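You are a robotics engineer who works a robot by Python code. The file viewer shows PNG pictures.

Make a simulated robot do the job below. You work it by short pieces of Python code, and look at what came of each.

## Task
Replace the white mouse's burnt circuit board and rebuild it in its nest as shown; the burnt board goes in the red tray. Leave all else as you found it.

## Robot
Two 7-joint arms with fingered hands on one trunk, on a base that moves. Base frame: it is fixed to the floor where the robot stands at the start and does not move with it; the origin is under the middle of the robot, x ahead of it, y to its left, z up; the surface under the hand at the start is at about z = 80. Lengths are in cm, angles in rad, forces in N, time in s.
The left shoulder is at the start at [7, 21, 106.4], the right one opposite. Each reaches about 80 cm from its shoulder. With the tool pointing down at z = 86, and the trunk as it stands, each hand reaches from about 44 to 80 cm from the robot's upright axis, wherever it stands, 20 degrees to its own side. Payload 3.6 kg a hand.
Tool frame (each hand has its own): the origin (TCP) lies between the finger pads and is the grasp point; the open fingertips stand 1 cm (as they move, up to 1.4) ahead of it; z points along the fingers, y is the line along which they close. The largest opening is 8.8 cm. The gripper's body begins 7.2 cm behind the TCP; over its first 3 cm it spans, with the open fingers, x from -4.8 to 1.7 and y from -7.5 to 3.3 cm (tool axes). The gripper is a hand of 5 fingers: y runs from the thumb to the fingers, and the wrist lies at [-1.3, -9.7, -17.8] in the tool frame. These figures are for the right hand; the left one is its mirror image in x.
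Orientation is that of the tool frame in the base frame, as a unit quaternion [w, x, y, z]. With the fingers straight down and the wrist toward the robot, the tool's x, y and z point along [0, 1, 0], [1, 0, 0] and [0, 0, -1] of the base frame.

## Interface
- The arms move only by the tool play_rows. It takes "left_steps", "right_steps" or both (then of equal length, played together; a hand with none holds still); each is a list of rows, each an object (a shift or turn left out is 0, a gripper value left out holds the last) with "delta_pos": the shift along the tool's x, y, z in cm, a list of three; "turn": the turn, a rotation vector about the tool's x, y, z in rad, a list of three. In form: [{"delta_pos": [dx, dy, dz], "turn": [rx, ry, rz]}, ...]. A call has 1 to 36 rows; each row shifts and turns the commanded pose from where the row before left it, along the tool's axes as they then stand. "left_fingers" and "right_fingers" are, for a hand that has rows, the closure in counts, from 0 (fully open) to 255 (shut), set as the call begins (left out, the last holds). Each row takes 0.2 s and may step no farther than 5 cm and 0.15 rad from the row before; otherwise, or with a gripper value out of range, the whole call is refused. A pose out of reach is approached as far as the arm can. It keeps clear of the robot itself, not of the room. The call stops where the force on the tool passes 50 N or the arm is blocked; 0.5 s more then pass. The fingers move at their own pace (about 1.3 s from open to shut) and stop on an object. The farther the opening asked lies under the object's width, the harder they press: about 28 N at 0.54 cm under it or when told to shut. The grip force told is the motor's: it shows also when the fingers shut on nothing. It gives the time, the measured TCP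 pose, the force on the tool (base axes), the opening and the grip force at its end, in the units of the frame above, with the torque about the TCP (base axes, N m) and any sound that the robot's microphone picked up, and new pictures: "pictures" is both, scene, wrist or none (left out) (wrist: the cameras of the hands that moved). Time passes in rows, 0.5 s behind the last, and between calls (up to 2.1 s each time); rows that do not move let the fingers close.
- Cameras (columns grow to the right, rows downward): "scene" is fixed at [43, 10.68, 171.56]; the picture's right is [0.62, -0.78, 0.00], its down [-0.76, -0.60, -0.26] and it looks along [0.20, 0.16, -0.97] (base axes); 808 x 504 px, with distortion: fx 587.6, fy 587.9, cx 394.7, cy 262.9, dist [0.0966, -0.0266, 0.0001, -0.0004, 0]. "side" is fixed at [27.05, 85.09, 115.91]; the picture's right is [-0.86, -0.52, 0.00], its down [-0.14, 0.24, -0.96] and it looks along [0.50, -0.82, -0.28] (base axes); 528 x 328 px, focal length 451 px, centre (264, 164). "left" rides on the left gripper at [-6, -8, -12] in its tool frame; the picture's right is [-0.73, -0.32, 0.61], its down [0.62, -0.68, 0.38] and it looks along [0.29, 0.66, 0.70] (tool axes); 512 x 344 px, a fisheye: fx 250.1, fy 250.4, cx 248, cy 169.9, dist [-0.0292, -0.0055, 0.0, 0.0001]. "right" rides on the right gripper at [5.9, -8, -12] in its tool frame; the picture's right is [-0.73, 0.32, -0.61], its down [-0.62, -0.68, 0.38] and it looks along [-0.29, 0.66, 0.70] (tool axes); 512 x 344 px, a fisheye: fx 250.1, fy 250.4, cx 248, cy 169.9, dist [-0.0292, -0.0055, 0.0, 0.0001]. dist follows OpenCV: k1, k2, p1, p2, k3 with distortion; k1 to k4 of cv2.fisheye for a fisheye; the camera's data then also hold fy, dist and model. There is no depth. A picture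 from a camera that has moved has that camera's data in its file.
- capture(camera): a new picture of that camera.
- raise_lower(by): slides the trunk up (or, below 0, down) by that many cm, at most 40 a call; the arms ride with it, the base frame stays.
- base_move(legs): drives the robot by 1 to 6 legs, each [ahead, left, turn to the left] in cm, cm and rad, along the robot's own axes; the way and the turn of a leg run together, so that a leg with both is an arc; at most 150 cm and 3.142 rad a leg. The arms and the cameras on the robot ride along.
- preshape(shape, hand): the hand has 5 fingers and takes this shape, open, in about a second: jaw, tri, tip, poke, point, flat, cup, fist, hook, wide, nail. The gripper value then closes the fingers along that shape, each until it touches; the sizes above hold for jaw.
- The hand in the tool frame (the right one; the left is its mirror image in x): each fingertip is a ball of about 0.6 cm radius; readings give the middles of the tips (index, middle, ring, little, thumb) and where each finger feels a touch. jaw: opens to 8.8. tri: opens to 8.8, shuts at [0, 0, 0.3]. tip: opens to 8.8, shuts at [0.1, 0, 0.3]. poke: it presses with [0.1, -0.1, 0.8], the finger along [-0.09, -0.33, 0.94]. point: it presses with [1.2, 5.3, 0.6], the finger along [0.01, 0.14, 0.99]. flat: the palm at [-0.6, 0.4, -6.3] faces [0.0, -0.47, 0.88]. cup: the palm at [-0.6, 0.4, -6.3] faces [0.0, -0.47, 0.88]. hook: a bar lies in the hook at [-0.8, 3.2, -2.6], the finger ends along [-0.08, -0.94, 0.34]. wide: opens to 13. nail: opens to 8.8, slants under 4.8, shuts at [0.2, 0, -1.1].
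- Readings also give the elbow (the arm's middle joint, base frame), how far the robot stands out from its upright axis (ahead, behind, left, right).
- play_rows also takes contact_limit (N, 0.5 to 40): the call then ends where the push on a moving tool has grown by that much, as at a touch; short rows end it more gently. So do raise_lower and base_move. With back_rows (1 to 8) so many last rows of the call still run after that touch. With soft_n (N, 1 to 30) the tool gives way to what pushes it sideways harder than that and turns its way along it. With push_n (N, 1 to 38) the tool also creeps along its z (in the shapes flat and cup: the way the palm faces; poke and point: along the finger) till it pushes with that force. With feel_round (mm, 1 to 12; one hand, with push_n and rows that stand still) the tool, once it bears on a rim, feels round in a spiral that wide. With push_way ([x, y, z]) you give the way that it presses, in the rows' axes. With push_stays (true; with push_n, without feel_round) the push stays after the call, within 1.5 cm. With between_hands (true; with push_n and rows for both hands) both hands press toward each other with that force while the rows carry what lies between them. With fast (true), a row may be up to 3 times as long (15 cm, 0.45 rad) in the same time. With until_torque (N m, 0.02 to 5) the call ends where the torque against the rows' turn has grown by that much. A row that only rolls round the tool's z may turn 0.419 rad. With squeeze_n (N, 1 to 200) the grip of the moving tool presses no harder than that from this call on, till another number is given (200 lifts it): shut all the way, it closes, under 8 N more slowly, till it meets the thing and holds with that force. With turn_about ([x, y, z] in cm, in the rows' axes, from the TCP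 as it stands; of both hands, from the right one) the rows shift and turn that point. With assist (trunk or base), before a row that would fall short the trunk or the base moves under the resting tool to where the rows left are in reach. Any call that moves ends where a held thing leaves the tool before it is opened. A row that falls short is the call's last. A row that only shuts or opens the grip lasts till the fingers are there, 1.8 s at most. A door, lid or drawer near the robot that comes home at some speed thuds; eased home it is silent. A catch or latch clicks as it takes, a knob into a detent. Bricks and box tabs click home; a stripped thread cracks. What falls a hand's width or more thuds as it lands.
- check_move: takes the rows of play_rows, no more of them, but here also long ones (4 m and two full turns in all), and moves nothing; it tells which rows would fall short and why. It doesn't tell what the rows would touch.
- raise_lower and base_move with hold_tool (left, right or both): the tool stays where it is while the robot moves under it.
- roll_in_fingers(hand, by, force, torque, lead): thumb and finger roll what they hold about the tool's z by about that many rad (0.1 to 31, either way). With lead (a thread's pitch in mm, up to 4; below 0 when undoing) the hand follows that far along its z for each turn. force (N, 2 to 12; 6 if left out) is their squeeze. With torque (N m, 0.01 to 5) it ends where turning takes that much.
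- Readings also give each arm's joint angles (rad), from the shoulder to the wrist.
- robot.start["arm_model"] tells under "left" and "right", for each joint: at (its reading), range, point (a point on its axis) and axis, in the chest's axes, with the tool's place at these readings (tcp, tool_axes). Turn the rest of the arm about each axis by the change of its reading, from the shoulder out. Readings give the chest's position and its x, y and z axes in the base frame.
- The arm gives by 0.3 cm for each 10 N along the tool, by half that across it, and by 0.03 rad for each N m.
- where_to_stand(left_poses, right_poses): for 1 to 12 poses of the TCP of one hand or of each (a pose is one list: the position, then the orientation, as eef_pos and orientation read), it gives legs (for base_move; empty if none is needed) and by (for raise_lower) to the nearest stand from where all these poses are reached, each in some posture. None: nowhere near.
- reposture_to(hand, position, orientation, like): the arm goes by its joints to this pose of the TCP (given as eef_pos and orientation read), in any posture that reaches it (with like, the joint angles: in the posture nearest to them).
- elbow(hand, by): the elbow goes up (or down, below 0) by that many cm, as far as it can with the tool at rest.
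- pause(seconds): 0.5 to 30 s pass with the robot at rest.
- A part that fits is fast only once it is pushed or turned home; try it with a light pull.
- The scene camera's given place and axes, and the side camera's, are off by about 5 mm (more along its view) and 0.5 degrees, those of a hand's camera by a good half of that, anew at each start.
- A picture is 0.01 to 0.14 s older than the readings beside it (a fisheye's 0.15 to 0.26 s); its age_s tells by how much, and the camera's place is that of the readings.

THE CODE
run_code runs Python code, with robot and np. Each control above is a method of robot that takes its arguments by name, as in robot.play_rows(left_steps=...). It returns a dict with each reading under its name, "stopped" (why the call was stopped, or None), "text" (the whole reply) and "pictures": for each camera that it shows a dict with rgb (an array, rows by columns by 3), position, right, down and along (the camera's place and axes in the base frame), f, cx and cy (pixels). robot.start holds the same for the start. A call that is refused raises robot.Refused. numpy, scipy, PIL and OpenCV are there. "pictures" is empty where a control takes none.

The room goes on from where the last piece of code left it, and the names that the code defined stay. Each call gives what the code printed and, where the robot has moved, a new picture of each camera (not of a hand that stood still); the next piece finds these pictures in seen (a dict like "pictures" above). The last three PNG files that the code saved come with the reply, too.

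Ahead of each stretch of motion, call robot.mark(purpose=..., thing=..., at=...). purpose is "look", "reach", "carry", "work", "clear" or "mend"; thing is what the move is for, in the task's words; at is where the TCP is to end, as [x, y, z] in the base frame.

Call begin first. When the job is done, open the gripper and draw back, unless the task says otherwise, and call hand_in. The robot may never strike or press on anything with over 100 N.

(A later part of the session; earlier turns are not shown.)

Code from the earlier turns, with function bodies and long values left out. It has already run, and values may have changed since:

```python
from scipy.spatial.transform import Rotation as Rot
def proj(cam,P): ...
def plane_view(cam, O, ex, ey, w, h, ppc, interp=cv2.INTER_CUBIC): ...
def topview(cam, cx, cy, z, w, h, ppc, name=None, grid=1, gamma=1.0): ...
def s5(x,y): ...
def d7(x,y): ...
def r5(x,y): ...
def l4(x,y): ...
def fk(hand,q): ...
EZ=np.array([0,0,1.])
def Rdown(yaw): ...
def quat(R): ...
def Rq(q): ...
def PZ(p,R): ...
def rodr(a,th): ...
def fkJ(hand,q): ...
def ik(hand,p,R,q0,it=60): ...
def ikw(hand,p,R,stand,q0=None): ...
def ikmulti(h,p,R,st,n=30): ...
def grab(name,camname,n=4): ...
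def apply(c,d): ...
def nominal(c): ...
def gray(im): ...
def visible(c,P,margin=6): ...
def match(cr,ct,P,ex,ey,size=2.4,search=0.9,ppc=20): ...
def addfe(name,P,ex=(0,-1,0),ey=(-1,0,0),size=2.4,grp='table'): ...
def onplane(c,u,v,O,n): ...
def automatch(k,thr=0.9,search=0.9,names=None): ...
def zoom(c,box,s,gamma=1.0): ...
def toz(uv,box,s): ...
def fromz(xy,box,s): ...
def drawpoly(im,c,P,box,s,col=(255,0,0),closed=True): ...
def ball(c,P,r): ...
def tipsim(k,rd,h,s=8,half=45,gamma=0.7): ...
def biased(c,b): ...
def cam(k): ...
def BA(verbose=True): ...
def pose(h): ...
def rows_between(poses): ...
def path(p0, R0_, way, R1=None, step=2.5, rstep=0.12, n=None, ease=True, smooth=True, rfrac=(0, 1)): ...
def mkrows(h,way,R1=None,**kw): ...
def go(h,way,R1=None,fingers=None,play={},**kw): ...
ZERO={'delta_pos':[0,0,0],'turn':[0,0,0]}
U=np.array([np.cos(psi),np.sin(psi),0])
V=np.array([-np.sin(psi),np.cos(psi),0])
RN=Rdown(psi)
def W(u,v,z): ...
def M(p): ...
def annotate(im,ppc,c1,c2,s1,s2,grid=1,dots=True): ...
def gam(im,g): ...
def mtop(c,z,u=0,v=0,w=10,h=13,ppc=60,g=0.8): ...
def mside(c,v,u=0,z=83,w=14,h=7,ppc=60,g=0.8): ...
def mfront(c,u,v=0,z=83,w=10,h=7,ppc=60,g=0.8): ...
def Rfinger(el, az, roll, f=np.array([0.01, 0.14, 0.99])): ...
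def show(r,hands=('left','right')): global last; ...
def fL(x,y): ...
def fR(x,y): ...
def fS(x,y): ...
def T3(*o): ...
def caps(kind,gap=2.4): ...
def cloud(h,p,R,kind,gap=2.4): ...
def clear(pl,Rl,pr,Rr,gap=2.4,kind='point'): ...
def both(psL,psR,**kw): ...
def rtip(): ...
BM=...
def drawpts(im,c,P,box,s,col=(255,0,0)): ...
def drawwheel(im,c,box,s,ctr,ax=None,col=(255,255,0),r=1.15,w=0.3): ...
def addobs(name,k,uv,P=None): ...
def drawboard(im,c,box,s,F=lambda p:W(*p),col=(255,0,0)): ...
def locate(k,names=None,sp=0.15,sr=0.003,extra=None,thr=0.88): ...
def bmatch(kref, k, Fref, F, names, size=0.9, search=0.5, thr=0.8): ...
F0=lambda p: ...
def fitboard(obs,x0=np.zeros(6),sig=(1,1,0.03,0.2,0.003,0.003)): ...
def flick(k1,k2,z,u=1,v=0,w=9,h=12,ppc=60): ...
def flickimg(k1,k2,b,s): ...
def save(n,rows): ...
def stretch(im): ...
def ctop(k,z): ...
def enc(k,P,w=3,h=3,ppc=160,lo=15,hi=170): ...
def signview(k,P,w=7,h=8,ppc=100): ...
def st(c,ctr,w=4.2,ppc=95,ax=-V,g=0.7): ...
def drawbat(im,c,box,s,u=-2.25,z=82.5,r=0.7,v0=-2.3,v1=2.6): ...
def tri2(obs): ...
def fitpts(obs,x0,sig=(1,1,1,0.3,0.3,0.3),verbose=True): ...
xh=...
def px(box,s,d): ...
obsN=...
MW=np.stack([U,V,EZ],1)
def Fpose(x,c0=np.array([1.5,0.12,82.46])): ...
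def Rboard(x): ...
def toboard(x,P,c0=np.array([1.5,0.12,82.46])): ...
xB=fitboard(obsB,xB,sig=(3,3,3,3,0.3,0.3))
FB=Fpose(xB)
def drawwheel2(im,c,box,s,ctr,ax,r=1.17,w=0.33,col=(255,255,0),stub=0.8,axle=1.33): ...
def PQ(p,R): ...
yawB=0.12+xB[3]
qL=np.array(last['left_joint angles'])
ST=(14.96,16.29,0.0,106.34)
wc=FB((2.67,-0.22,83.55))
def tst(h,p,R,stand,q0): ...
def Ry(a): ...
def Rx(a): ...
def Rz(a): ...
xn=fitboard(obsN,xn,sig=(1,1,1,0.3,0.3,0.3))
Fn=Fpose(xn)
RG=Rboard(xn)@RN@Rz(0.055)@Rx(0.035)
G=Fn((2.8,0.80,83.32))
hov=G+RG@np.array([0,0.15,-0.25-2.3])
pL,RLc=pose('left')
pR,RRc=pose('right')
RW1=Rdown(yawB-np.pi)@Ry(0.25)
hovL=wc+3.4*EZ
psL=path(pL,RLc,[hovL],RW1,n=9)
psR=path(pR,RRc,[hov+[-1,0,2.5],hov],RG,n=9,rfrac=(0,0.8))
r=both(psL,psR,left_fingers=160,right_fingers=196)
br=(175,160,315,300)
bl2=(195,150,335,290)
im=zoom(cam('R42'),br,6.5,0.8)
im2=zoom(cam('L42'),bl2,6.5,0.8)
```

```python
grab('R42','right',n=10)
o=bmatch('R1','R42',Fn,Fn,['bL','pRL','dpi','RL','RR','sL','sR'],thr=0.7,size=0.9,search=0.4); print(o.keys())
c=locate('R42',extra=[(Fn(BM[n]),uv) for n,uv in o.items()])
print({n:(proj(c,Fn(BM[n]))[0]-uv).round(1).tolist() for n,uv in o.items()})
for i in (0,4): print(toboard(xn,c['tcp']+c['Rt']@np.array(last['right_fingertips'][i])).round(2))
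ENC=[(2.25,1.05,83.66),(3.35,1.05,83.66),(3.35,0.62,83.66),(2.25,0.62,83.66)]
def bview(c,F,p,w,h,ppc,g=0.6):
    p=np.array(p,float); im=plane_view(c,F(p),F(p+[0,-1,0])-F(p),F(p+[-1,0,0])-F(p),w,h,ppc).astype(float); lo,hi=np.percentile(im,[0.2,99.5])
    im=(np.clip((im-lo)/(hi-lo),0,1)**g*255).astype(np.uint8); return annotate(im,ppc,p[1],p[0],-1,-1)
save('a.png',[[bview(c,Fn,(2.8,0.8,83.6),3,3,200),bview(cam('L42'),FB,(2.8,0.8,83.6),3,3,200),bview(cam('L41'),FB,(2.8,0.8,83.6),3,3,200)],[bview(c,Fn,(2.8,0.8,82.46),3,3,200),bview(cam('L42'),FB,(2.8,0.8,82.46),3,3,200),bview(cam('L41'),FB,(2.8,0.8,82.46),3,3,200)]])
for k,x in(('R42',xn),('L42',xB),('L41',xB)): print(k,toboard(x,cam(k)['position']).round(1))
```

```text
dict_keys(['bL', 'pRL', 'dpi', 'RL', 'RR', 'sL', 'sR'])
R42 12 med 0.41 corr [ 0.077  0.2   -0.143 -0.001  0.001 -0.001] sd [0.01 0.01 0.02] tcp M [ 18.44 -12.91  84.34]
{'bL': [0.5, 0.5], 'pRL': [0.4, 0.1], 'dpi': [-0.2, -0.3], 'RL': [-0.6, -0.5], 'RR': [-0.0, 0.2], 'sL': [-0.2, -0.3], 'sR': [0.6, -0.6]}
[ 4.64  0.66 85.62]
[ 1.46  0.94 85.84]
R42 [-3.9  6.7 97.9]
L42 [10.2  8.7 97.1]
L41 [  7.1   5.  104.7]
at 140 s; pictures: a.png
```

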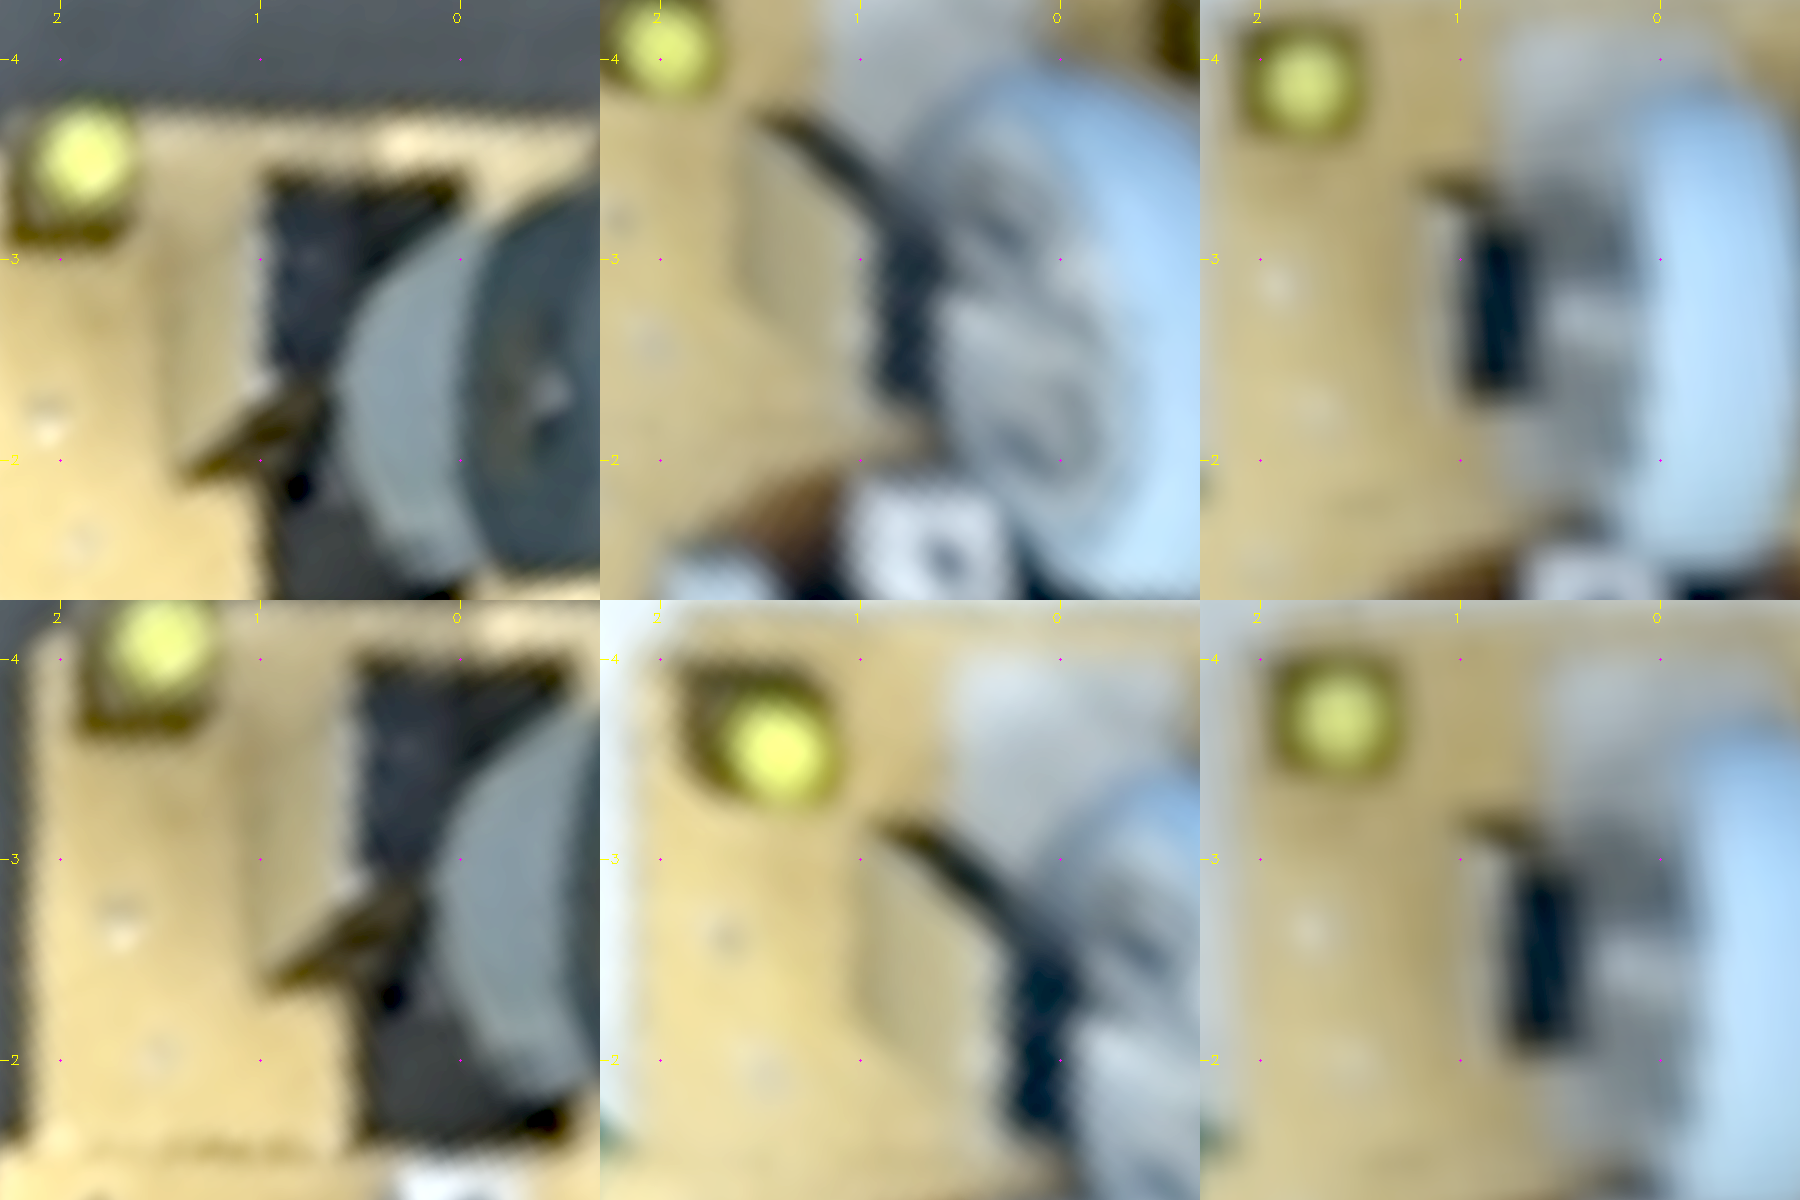

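```python
RG=Rboard(xn)@RN@Rx(-0.04)
mid=np.array([0,-0.07,0.27])
def servo(h,c,Ptarget,Rtarget,pt=np.zeros(3),via=None,**kw):
    # rows that take tool point pt to Ptarget, from the camera-corrected pose
    p0,R0=c['tcp'],c['Rt']; p1=Ptarget-Rtarget@pt
    way=[p1] if via is None else [p0+v for v in via(p1-p0)]+[p1]
    return rows_between(path(p0,R0,way,Rtarget,**kw))
G=Fn((2.77,0.79,83.30))
robot.mark(purpose='reach',thing='new circuit board',at=[float(a) for a in G-RG@mid])
rows=servo('right',c,G,RG,mid,n=6,rfrac=(0,0.6))
r=robot.play_rows(right_steps=rows,contact_limit=2.5); show(r,('right',)); print(r['right_fingertips'])
def seeboard(k,h,kref,Fref,x,names,static=True,thr=0.7,search=0.45):
    grab(k,h,n=6)
    o=bmatch(kref,k,Fref,Fpose(x),names,thr=thr,size=0.9,search=search)
    c=locate(k,extra=[(Fpose(x)(BM[n]),uv) for n,uv in o.items()] if static else None)
    return c,o
c,o=seeboard('R43','right','R42',Fn,xn,['bL','pRL','dpi','RL','RR','sL','sR'])
print({n:(proj(c,Fn(BM[n]))[0]-uv).round(1).tolist() for n,uv in o.items()})
br=(170,160,310,300); im=zoom(c,br,6.5,0.7); drawboard(im,c,br,6.5,Fn)
for i in (0,4):
    P=c['tcp']+c['Rt']@np.array(last['right_fingertips'][i]); print(toboard(xn,P).round(2)); drawpoly(im,c,ball(c,P,0.55),br,6.5,(0,255,255))
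cD=grab('D43','side'); bn=(235,170,290,225); imd=zoom(cD,bn,15,0.8)
save('a.png',[[im,imd]])
```

```text
t 142.0 stopped: stopped in row 6 (right hand): the force on the tool changed by as much as was asked; the commanded pose now lies on the row's line, as far along as the tool got
  right [75.47, 7.74, 82.33] M [ 17.95 -13.33  82.33] [0.045, 0.664, 0.745, -0.041] F [-0.3, 0.0, 0.5] T [-0.01, -0.02, -0.02] gap 2.04 grip 0.1 q [1.641, 0.48, -1.862, 1.62, -2.196, 1.121, -1.929]
  | stopped in row 6 (right hand): the force on the tool changed by as much as was asked; the commanded pose now lies on the row's line, as far along as the tool got
[[-0.07, 1.54, 0.31], [-0.69, -0.27, -3.92], [-2.14, -0.58, -4.67], [-3.07, -0.66, -5.19], [0.05, -1.66, 0.2]]
R43 11 med 0.26 corr [ 0.154  0.037 -0.149  0.001 -0.001  0.001] sd [0.01 0.01 0.02] tcp M [ 18.05 -13.36  82.31]
{'bL': [-0.2, 0.0], 'pRL': [0.2, -0.1], 'RL': [0.1, -0.1], 'RR': [-1.3, 0.8], 'sL': [0.1, -0.1], 'sR': [-0.3, -4.6]}
[ 4.37  0.55 83.65]
[ 1.17  0.66 83.62]
at 142 s; pictures: scene, right, side, a.png
```

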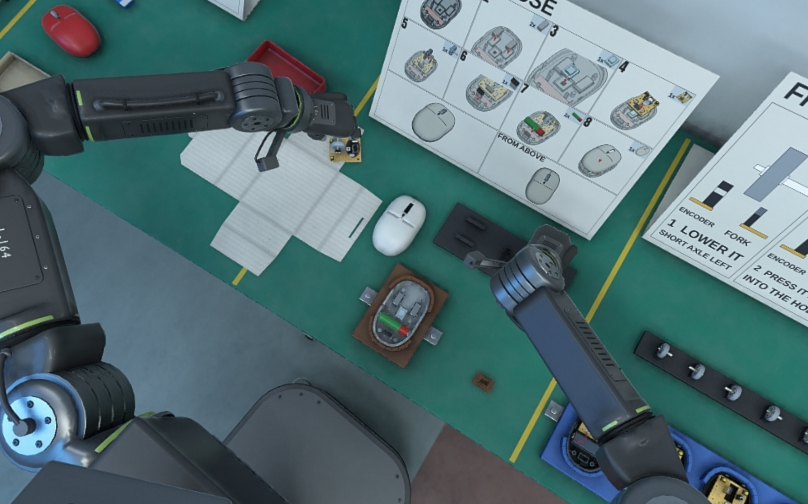

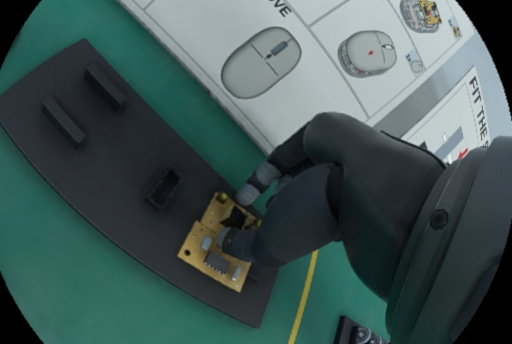

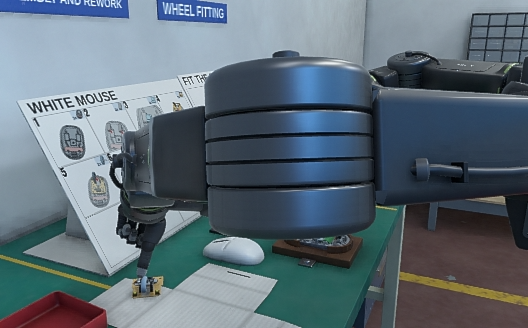

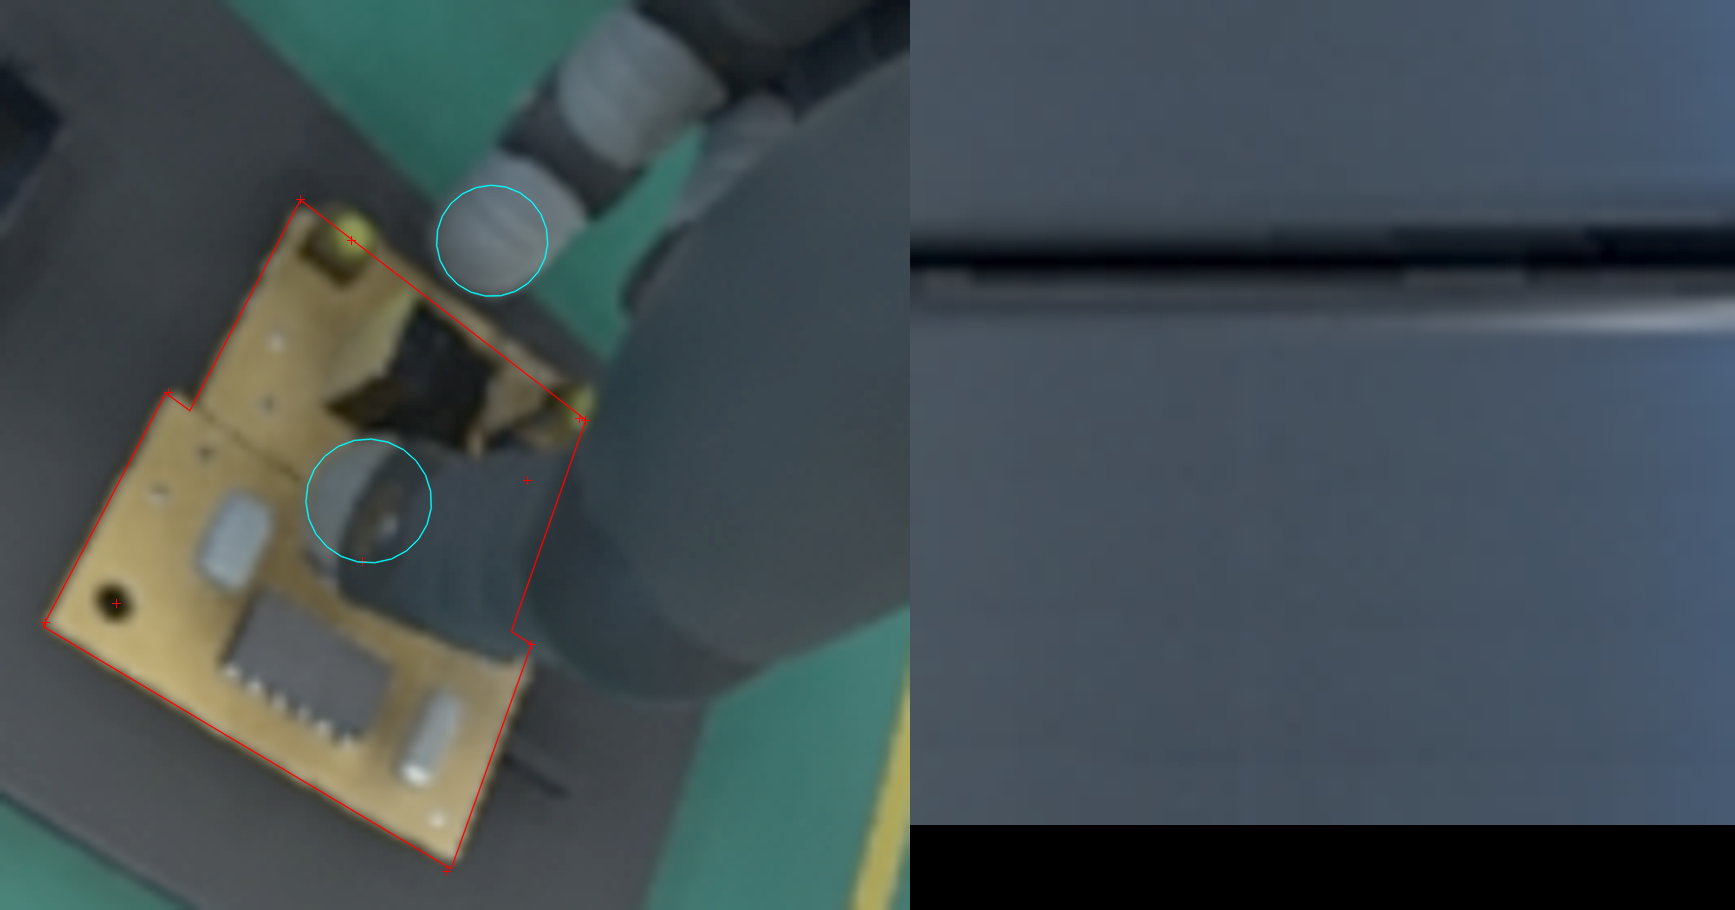

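```python
mid=np.array([0,-0.06,0.27])
G=Fn((2.77,0.86,83.25))
rows=servo('right',c,G,RG,mid,via=lambda d:[d*[1,1,0]],n=4)
r=robot.play_rows(right_steps=rows,right_fingers=217,contact_limit=3); show(r,('right',)); print(r['right_fingertips'])
NM=['bL','pRL','RL','sL']
c,o=seeboard('R44','right','R43',Fn,xn,NM)
print({n:(proj(c,Fn(BM[n]))[0]-uv).round(1).tolist() for n,uv in o.items()})
im=zoom(c,br,6.5,0.7); drawboard(im,c,br,6.5,Fn)
for i in (0,4):
    P=c['tcp']+c['Rt']@np.array(last['right_fingertips'][i]); print(toboard(xn,P).round(2)); drawpoly(im,c,ball(c,P,0.55),br,6.5,(0,255,255))
save('a.png',[[im]])
```

```text
t 143.7 stopped: stopped in row 4 (right hand): the force on the tool changed by as much as was asked; the commanded pose now lies on the row's line, as far along as the tool got
  right [75.41, 8.0, 82.2] M [ 17.93 -13.06  82.2 ] [0.045, 0.665, 0.745, -0.041] F [-1.6, 0.2, 2.7] T [-0.02, -0.04, -0.03] gap 1.11 grip 6.9 q [1.635, 0.473, -1.862, 1.62, -2.203, 1.122, -1.92]
  | right_touch: [[0.07, 0.45, 0.18], -, -, -, [0.05, -0.51, 0.18]]
  | stopped in row 4 (right hand): the force on the tool changed by as much as was asked; the commanded pose now lies on the row's line, as far along as the tool got
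[[0.12, 0.78, 0.19], [-0.68, -0.23, -4.8], [-2.09, -0.62, -5.39], [-3.11, -0.6, -5.85], [-0.01, -0.89, 0.16]]
R44 9 med 1.65 corr [ 0.042  0.046 -0.149 -0.    -0.001 -0.001] sd [0.02 0.02 0.02] tcp M [ 17.91 -13.08  82.18]
{'bL': [4.9, 0.3], 'pRL': [-1.9, -5.1], 'RL': [-2.1, -6.1], 'sL': [2.2, -3.3]}
[ 3.47  1.04 83.64]
[ 1.8  0.9 83.6]
at 144 s; pictures: scene, right, side, a.png
```

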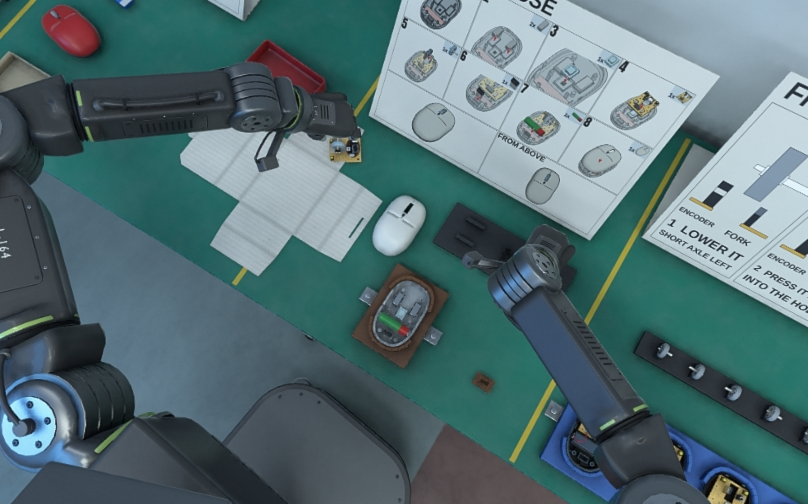

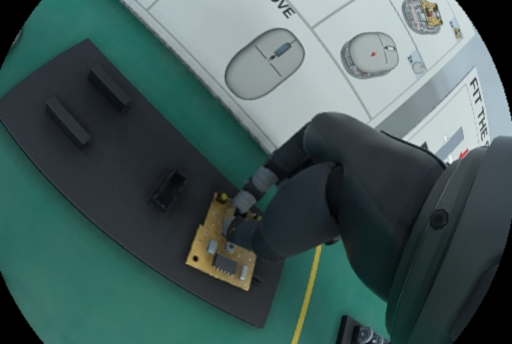

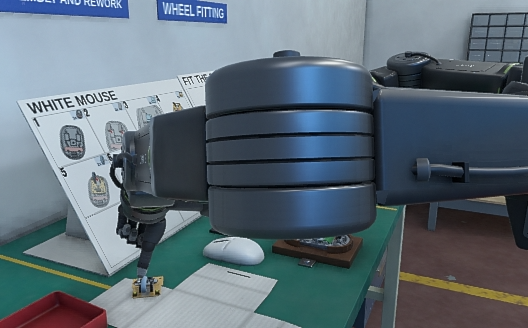

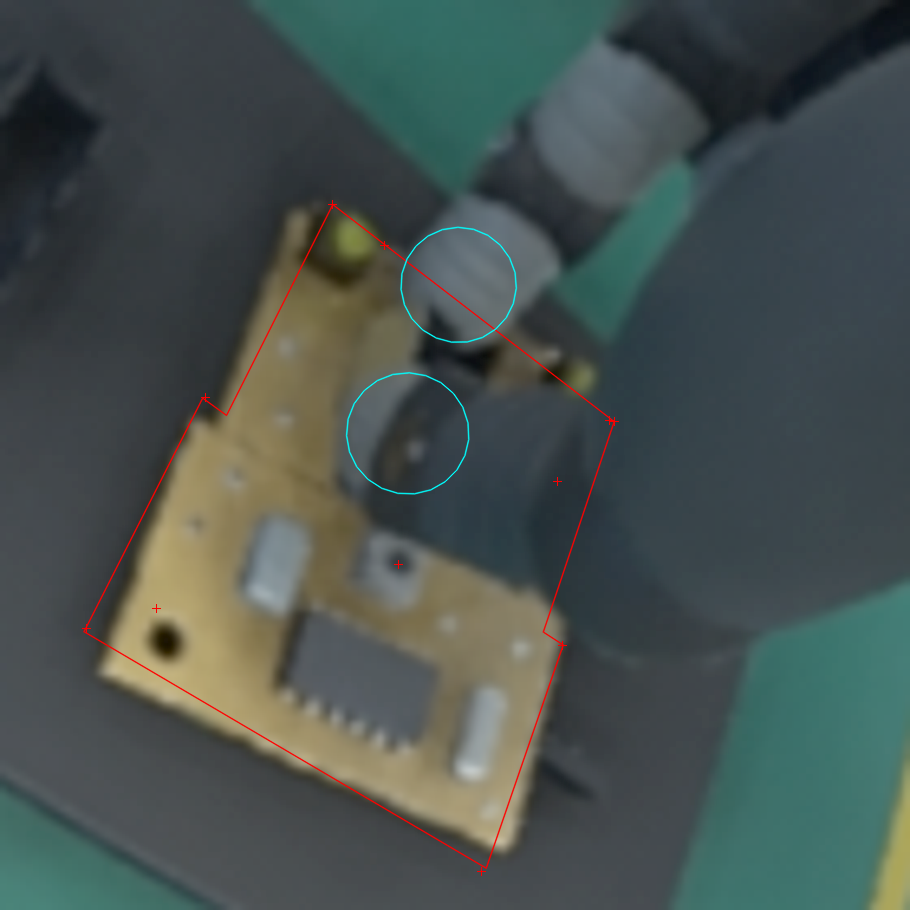

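```python
c=locate('R44')
o=px((170,160),6.5,dict(bL=(352,238),pRL=(167,640),RL=(100,673),RR=(512,848),sL=(192,420),dpi=(399,564),bR=(578,378),FL=(293,208),sR=(566,620)))
cS=grab('S44','scene')
x1=fitboard({'R44':o},xn,sig=(0.5,0.5,0.15,0.3,0.1,0.1)); F1=Fpose(x1)
print({n:(proj(c,F1(BM[n]))[0]-uv).round(1).tolist() for n,uv in o.items()})
for n in ['RL','RR','FL','FR']: print(n,M(F1(BM[n])).round(2))
im=zoom(c,br,6.5,0.7); drawboard(im,c,br,6.5,F1)
ENC=[(2.33,1.0,83.63),(3.21,1.0,83.63),(3.21,0.62,83.63),(2.33,0.62,83.63)]
drawpoly(im,c,[F1(p) for p in ENC],br,6.5,(255,0,255))
for i in (0,4):
    P=c['tcp']+c['Rt']@np.array(last['right_fingertips'][i]); print(toboard(x1,P).round(2)); drawpoly(im,c,ball(c,P,0.55),br,6.5,(0,255,255))
save('a.png',[[im,zoom(cS,(490,220,590,320),9)]])
```

```text
R44 5 med 0.27 corr [ 0.025  0.042 -0.144 -0.001 -0.001 -0.001] sd [0.03 0.02 0.03] tcp M [ 17.89 -13.08  82.18]
board [ 15.192 -14.112  -1.53    0.124  -0.119   0.064] sd [0.022 0.025 0.038 0.003 0.007 0.007] res 1.26 {'R44': ['bL', 'pRL', 'RL', 'RR', 'sL', 'dpi', 'bR', 'FL', 'sR']}
{'bL': [-0.6, 0.5], 'pRL': [0.2, 0.1], 'RL': [0.5, -0.2], 'RR': [-0.1, 0.2], 'sL': [-0.4, 0.1], 'dpi': [-0.1, -0.2], 'bR': [1.2, 1.3], 'FL': [-0.4, -0.9], 'sR': [-0.4, -0.8]}
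RL [ 13.9  -12.04  80.84]
RR [ 14.41 -16.56  81.31]
FL [ 19.11 -11.69  80.52]
FR [ 19.62 -15.65  80.99]
[ 3.52  0.73 83.72]
[ 1.84  0.83 83.67]
at 144 s; pictures: a.png
```

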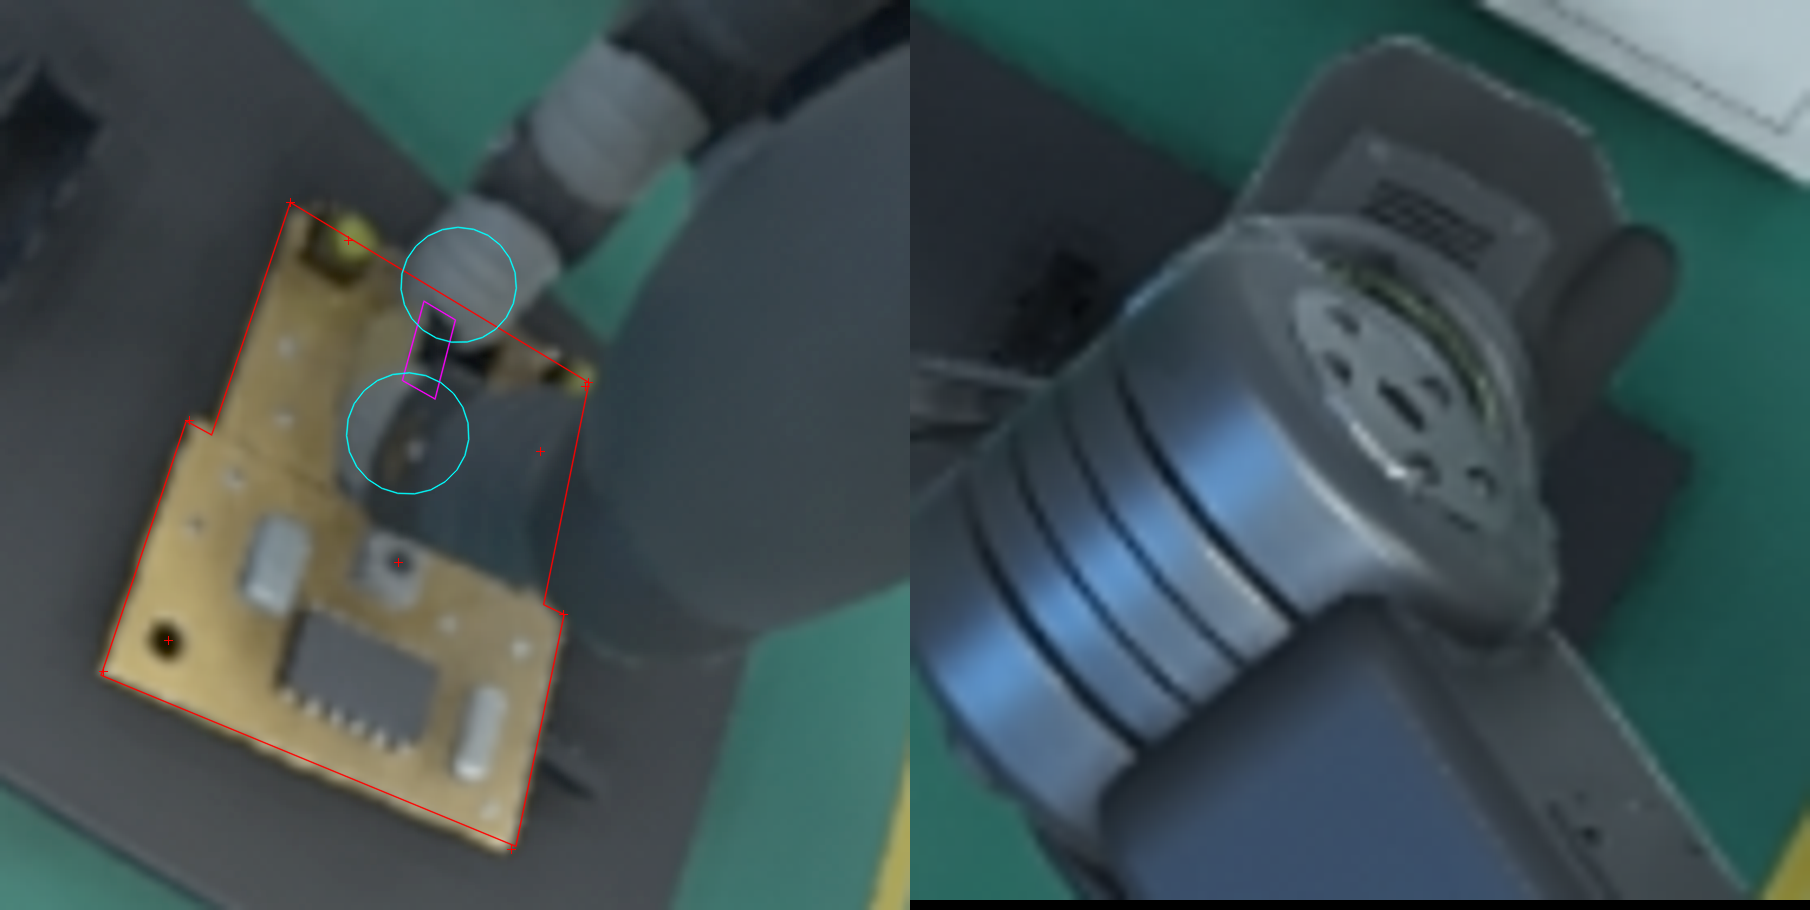

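```python
x1[2]+=0.03; F1=Fpose(x1)
RG=Rboard(x1)@RN@Rx(-0.04)@Rz(0.05)
G=F1((2.9,0.82,83.22))
robot.mark(purpose='mend',thing='new circuit board (grip lower)',at=[float(a) for a in G-RG@mid])
rows=[dict(ZERO)]*2+servo('right',c,G,RG,mid,n=4)
r=robot.play_rows(right_steps=rows,right_fingers=203,contact_limit=6); show(r,('right',)); print(r['right_fingertips'])
NM=['bL','pRL','RL','sL','RR','dpi']
def trackboard(k,h,kref,Fref,x,names,sig=(0.5,0.5,0.1,0.3,0.05,0.05),extra={},search=0.45,thr=0.75):
    grab(k,h,n=6); c=locate(k); x0=np.array(x,float)
    for it in range(2):
        o=bmatch(kref,k,Fref,Fpose(x),names,thr=thr,size=0.8,search=search); x=fitboard(dict({k:o},**extra),x0,sig)
    return c,x,o
c,x2,o=trackboard('R45','right','R44',Fpose(x1-[0,0,0.03,0,0,0]),x1,NM); F2=Fpose(x2)
im=zoom(c,br,6.5,0.7); drawboard(im,c,br,6.5,F2); drawpoly(im,c,[F2(p) for p in ENC],br,6.5,(255,0,255))
for i in (0,4):
    P=c['tcp']+c['Rt']@np.array(last['right_fingertips'][i]); print(toboard(x2,P).round(2)); drawpoly(im,c,ball(c,P,0.55),br,6.5,(0,255,255))
save('a.png',[[im]])
```

```text
t 145.9 stopped: None
  right [75.48, 8.09, 81.87] M [ 18.01 -12.98  81.87] [0.043, 0.636, 0.769, -0.045] F [-0.1, 0.9, 2.0] T [-0.01, 0.03, 0.02] gap 1.98 grip 0.1 q [1.632, 0.478, -1.864, 1.6, -2.171, 1.068, -2.016]
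  | right_touch: [-, -, -, -, [-0.07, -1.53, 0.72]]
[[-0.05, 1.31, 0.33], [-0.65, -0.29, -4.43], [-2.12, -0.61, -4.94], [-2.93, -0.57, -5.47], [-0.07, -1.49, 0.14]]
R45 5 med 0.11 corr [ 0.126  0.01  -0.1    0.003  0.002 -0.002] sd [0.03 0.03 0.03] tcp M [ 18.07 -13.04  81.89]
board [ 15.092 -14.225  -1.561   0.141  -0.171   0.034] sd [0.026 0.029 0.042 0.005 0.014 0.014] res 0.23 {'R45': ['bL', 'pRL', 'RL', 'sL', 'RR']}
board [ 15.092 -14.244  -1.58    0.137  -0.173   0.037] sd [0.026 0.029 0.042 0.005 0.014 0.014] res 0.25 {'R45': ['bL', 'pRL', 'RL', 'sL', 'RR']}
[ 4.38  0.67 83.35]
[ 1.58  0.84 83.51]
at 146 s; pictures: scene, right, side, a.png
```

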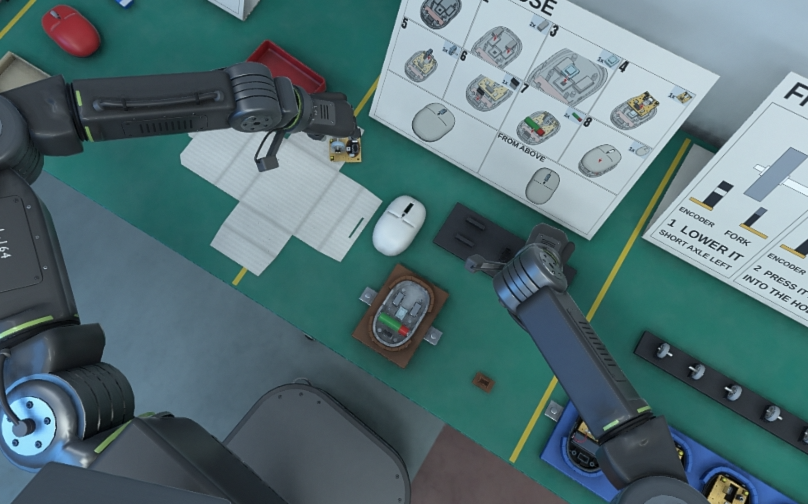

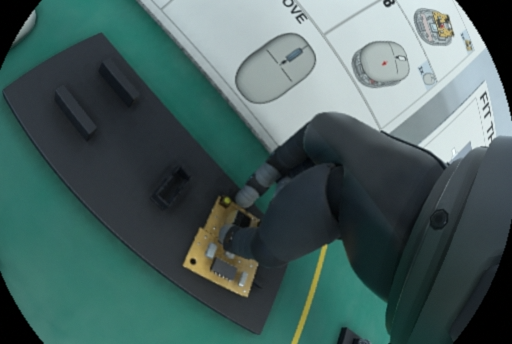

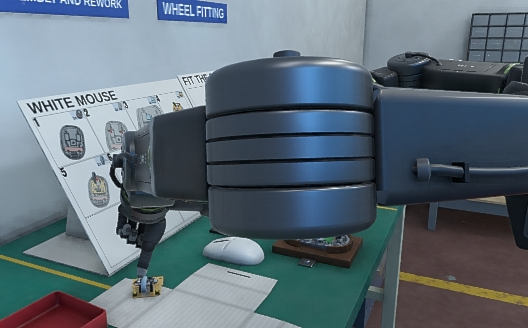

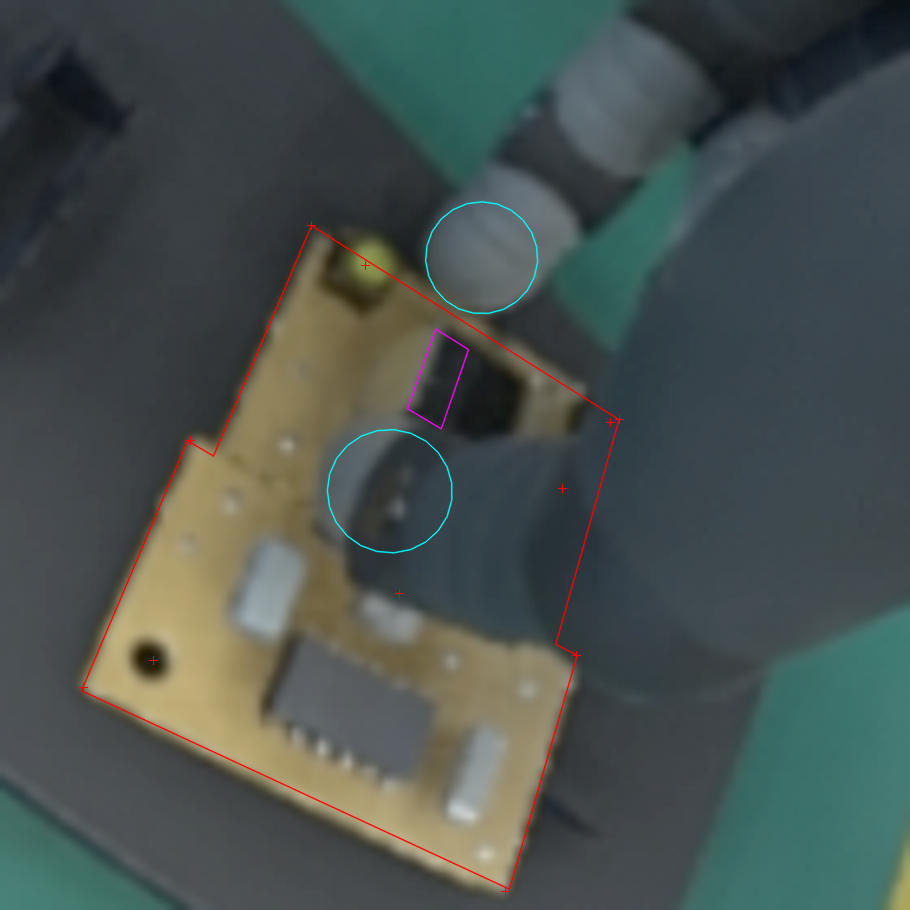

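```python
pR,RRc=pose('right')
robot.mark(purpose='reach',thing='new circuit board',at=[float(a) for a in pR])
rows=rows_between(path(pR,RRc,[pR-0.12*U+0.03*V],n=1))+[dict(ZERO)]*3
r=robot.play_rows(right_steps=rows,right_fingers=255,squeeze_n=5); show(r,('right',)); print(r['right_fingertips'])
c,x3,o=trackboard('R46','right','R44',Fpose(x1-[0,0,0.03,0,0,0]),x2,NM,sig=(0.5,0.5,0.15,0.3,0.1,0.1)); F3=Fpose(x3)
im=zoom(c,br,6.5,0.7); drawboard(im,c,br,6.5,F3); drawpoly(im,c,[F3(p) for p in ENC],br,6.5,(255,0,255))
TP=[]
for i in (0,4):
    P=c['tcp']+c['Rt']@np.array(last['right_fingertips'][i]); TP.append(toboard(x3,P)); print(TP[-1].round(2)); drawpoly(im,c,ball(c,P,0.55),br,6.5,(0,255,255))
save('a.png',[[im]])
```

```text
t 147.3 stopped: None
  right [75.29, 8.07, 81.88] M [ 17.81 -12.98  81.88] [0.043, 0.636, 0.769, -0.046] F [0.8, 0.1, 3.6] T [-0.05, 0.04, -0.01] gap 0.9 grip 4.9 q [1.634, 0.482, -1.864, 1.607, -2.173, 1.07, -2.012]
  | left_mean force: [-0.03, 0.05, 0.01]
  | right_mean force: [0.15, 0.55, 3.18]
  | right_touch: [[0.22, 0.15, 0.36], -, -, -, [0.1, -1.26, 0.51]]
[[0.03, 0.38, 0.3], [-0.65, -0.29, -4.43], [-2.0, -0.53, -4.95], [-3.02, -0.68, -5.44], [0.06, -1.4, 0.16]]
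R46 5 med 0.18 corr [ 0.154  0.001 -0.083 -0.     0.001  0.001] sd [0.03 0.03 0.03] tcp M [ 17.91 -13.05  81.92]
board [ 1.4859e+01 -1.4249e+01 -1.5710e+00  1.2000e-01 -2.0200e-01  1.3000e-02] sd [0.027 0.03  0.043 0.005 0.016 0.016] res 0.84 {'R46': ['bL', 'pRL', 'RL', 'sL', 'RR', 'dpi']}
board [ 14.844 -14.233  -1.548   0.118  -0.191   0.018] sd [0.027 0.03  0.043 0.005 0.016 0.015] res 0.71 {'R46': ['bL', 'pRL', 'RL', 'sL', 'RR', 'dpi']}
[ 3.53  0.81 83.34]
[ 1.76  0.91 83.5 ]
at 147 s; pictures: scene, right, side, a.png
```

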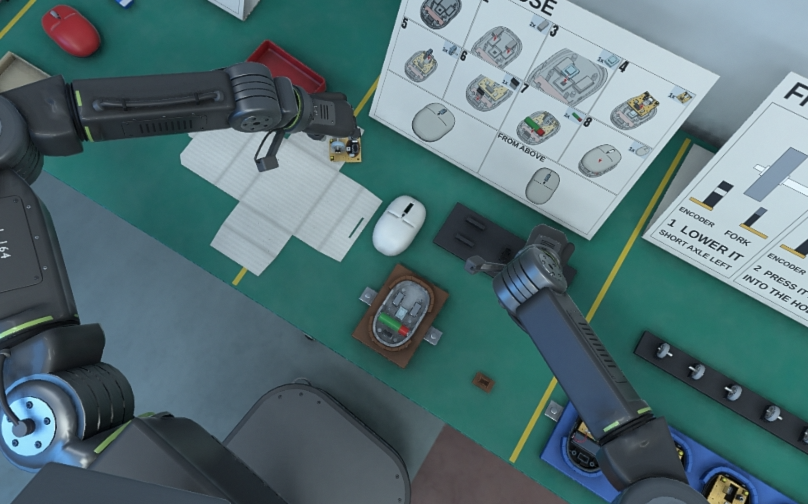

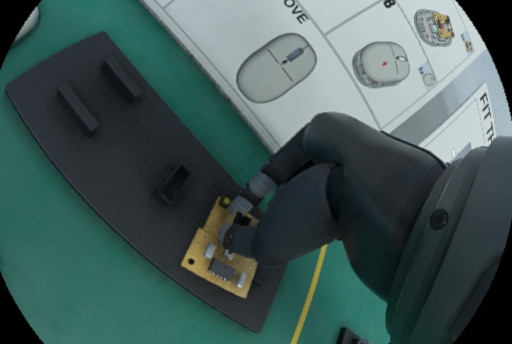

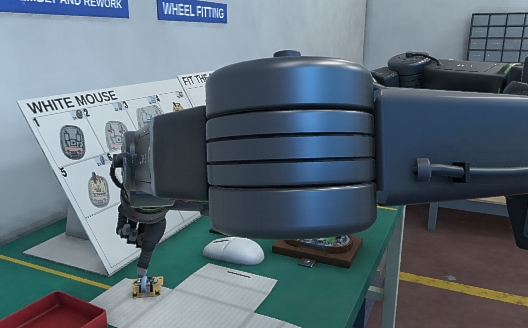

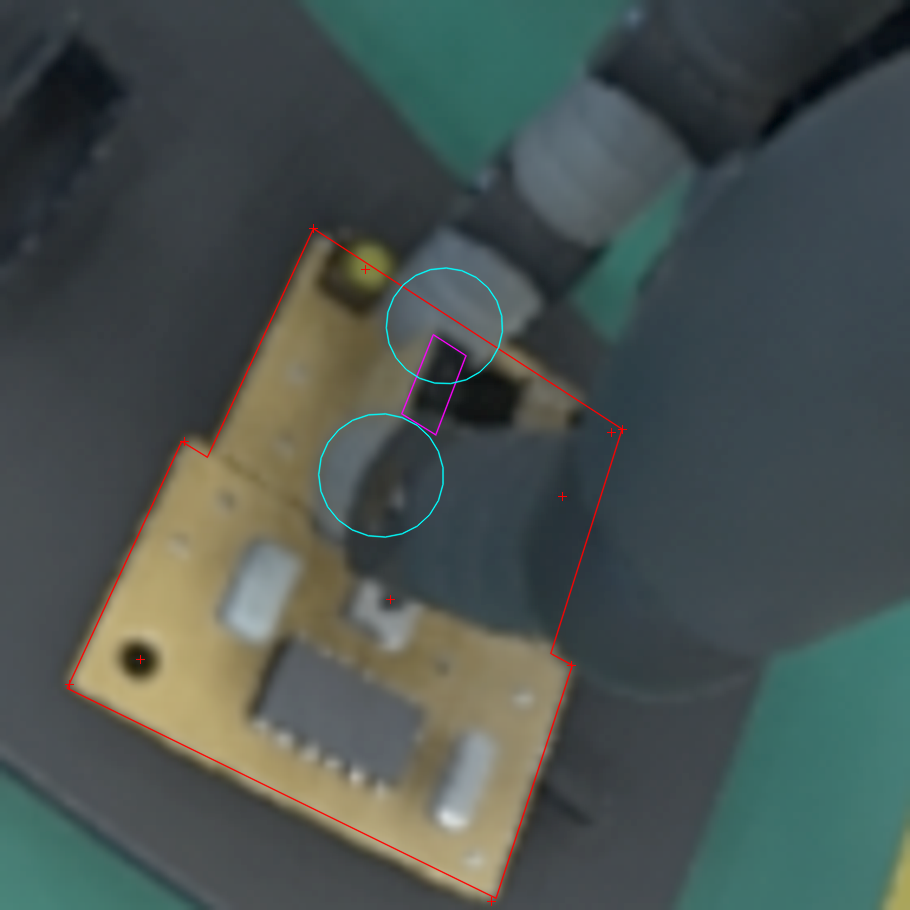

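```python
def inhand(c,x):
    # board pose in the tool frame: origin (board point 2.77,0.8,83.3), axes
    return c['Rt'].T@(Fpose(x)((2.77,0.8,83.3))-c['tcp']), c['Rt'].T@Rboard(x)@MW
def predict(c,ih):
    P=c['tcp']+c['Rt']@ih[0]; Rm=MW.T@c['Rt']@ih[1]
    yaw=np.arctan2(Rm[1,0]-Rm[0,1],Rm[0,0]+Rm[1,1]); rv=Rot.from_matrix(Rz(-yaw)@Rm).as_rotvec()
    c0=np.array([1.5,0.12,82.46]); t=M(P)-c0-Rm@(np.array([2.77,0.8,83.3])-c0); return np.r_[t,yaw,rv[0],rv[1]]
def ihs(ih): return ih[0].round(2),Rot.from_matrix(RN.T@MW@ih[1].T).as_rotvec().round(3)
ih3=inhand(c,x3); print(ihs(ih3))
pR,RRc=pose('right')
robot.mark(purpose='carry',thing='new circuit board',at=[float(a) for a in W(2.9,0.8,85.0)])
R1=Rot.from_rotvec(U*0.10).as_matrix()@Rz(-0.05)@RRc
r=go('right',[pR+1.2*EZ,pR+2.3*EZ+0.3*V],R1,n=5,rfrac=(0.3,1)); print(r['right_fingertips'])
def trackheld(k,h,kref,xref,ih,names,extra={},sig=(0.3,0.3,0.3,0.2,0.3,0.2),search=0.5):
    grab(k,h,n=6); c=locate(k); x0=predict(c,ih); x=x0.copy()
    for it in range(3):
        o=bmatch(kref,k,Fpose(xref),Fpose(x),names,thr=0.7,size=0.8,search=search); x=fitboard(dict({k:o},**extra),x0,sig)
    return c,x,o
c,x4,o=trackheld('R47','right','R46',x3,ih3,NM); F4=Fpose(x4); ih4=inhand(c,x4); print(ihs(ih4))
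im=zoom(c,br,6.5,0.7); drawboard(im,c,br,6.5,F4); drawpoly(im,c,[F4(p) for p in ENC],br,6.5,(255,0,255))
for i in (0,4):
    P=c['tcp']+c['Rt']@np.array(last['right_fingertips'][i]); print(toboard(x4,P).round(2)); drawpoly(im,c,ball(c,P,0.55),br,6.5,(0,255,255))
save('a.png',[[im]])
```

```text
(array([-0.02, -0.38,  0.35]), array([0.007, 0.065, 0.046]))
t 148.8 stopped: None
  right [75.53, 8.37, 84.09] M [ 18.09 -12.71  84.09] [0.003, 0.656, 0.755, -0.015] F [1.0, -0.5, 0.0] T [-0.02, -0.01, 0.0] gap 0.81 grip 5.3 q [1.649, 0.522, -1.813, 1.625, -2.11, 1.059, -1.986]
  | right_touch: [[0.12, 0.01, 0.32], -, -, -, [-0.04, -0.89, 0.26]]
[[0.03, 0.38, 0.3], [-0.67, -0.22, -4.78], [-2.19, -0.49, -5.36], [-2.99, -0.58, -5.77], [0.06, -1.4, 0.16]]
R47 6 med 0.24 corr [-0.092  0.016 -0.159 -0.003  0.001  0.002] sd [0.03 0.03 0.03] tcp M [ 17.94 -12.74  84.06]
board [ 14.809 -13.693   0.442   0.091  -0.015   0.049] sd [0.026 0.028 0.048 0.004 0.013 0.013] res 0.5 {'R47': ['bL', 'pRL', 'RL', 'sL', 'RR', 'dpi']}
board [ 1.4789e+01 -1.3682e+01  4.7600e-01  9.2000e-02 -6.0000e-03  4.9000e-02] sd [0.026 0.028 0.048 0.004 0.013 0.013] res 0.52 {'R47': ['bL', 'pRL', 'RL', 'sL', 'RR', 'dpi']}
board [ 1.4795e+01 -1.3686e+01  4.6900e-01  9.5000e-02 -5.0000e-03  4.9000e-02] sd [0.026 0.028 0.048 0.004 0.013 0.013] res 0.71 {'R47': ['bL', 'pRL', 'RL', 'sL', 'RR', 'dpi']}
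(array([-0.  , -0.4 ,  0.36]), array([-0.027, -0.021,  0.073]))
[ 3.54  0.78 83.38]
[ 1.77  0.94 83.47]
at 149 s; pictures: scene, right, side, a.png
```

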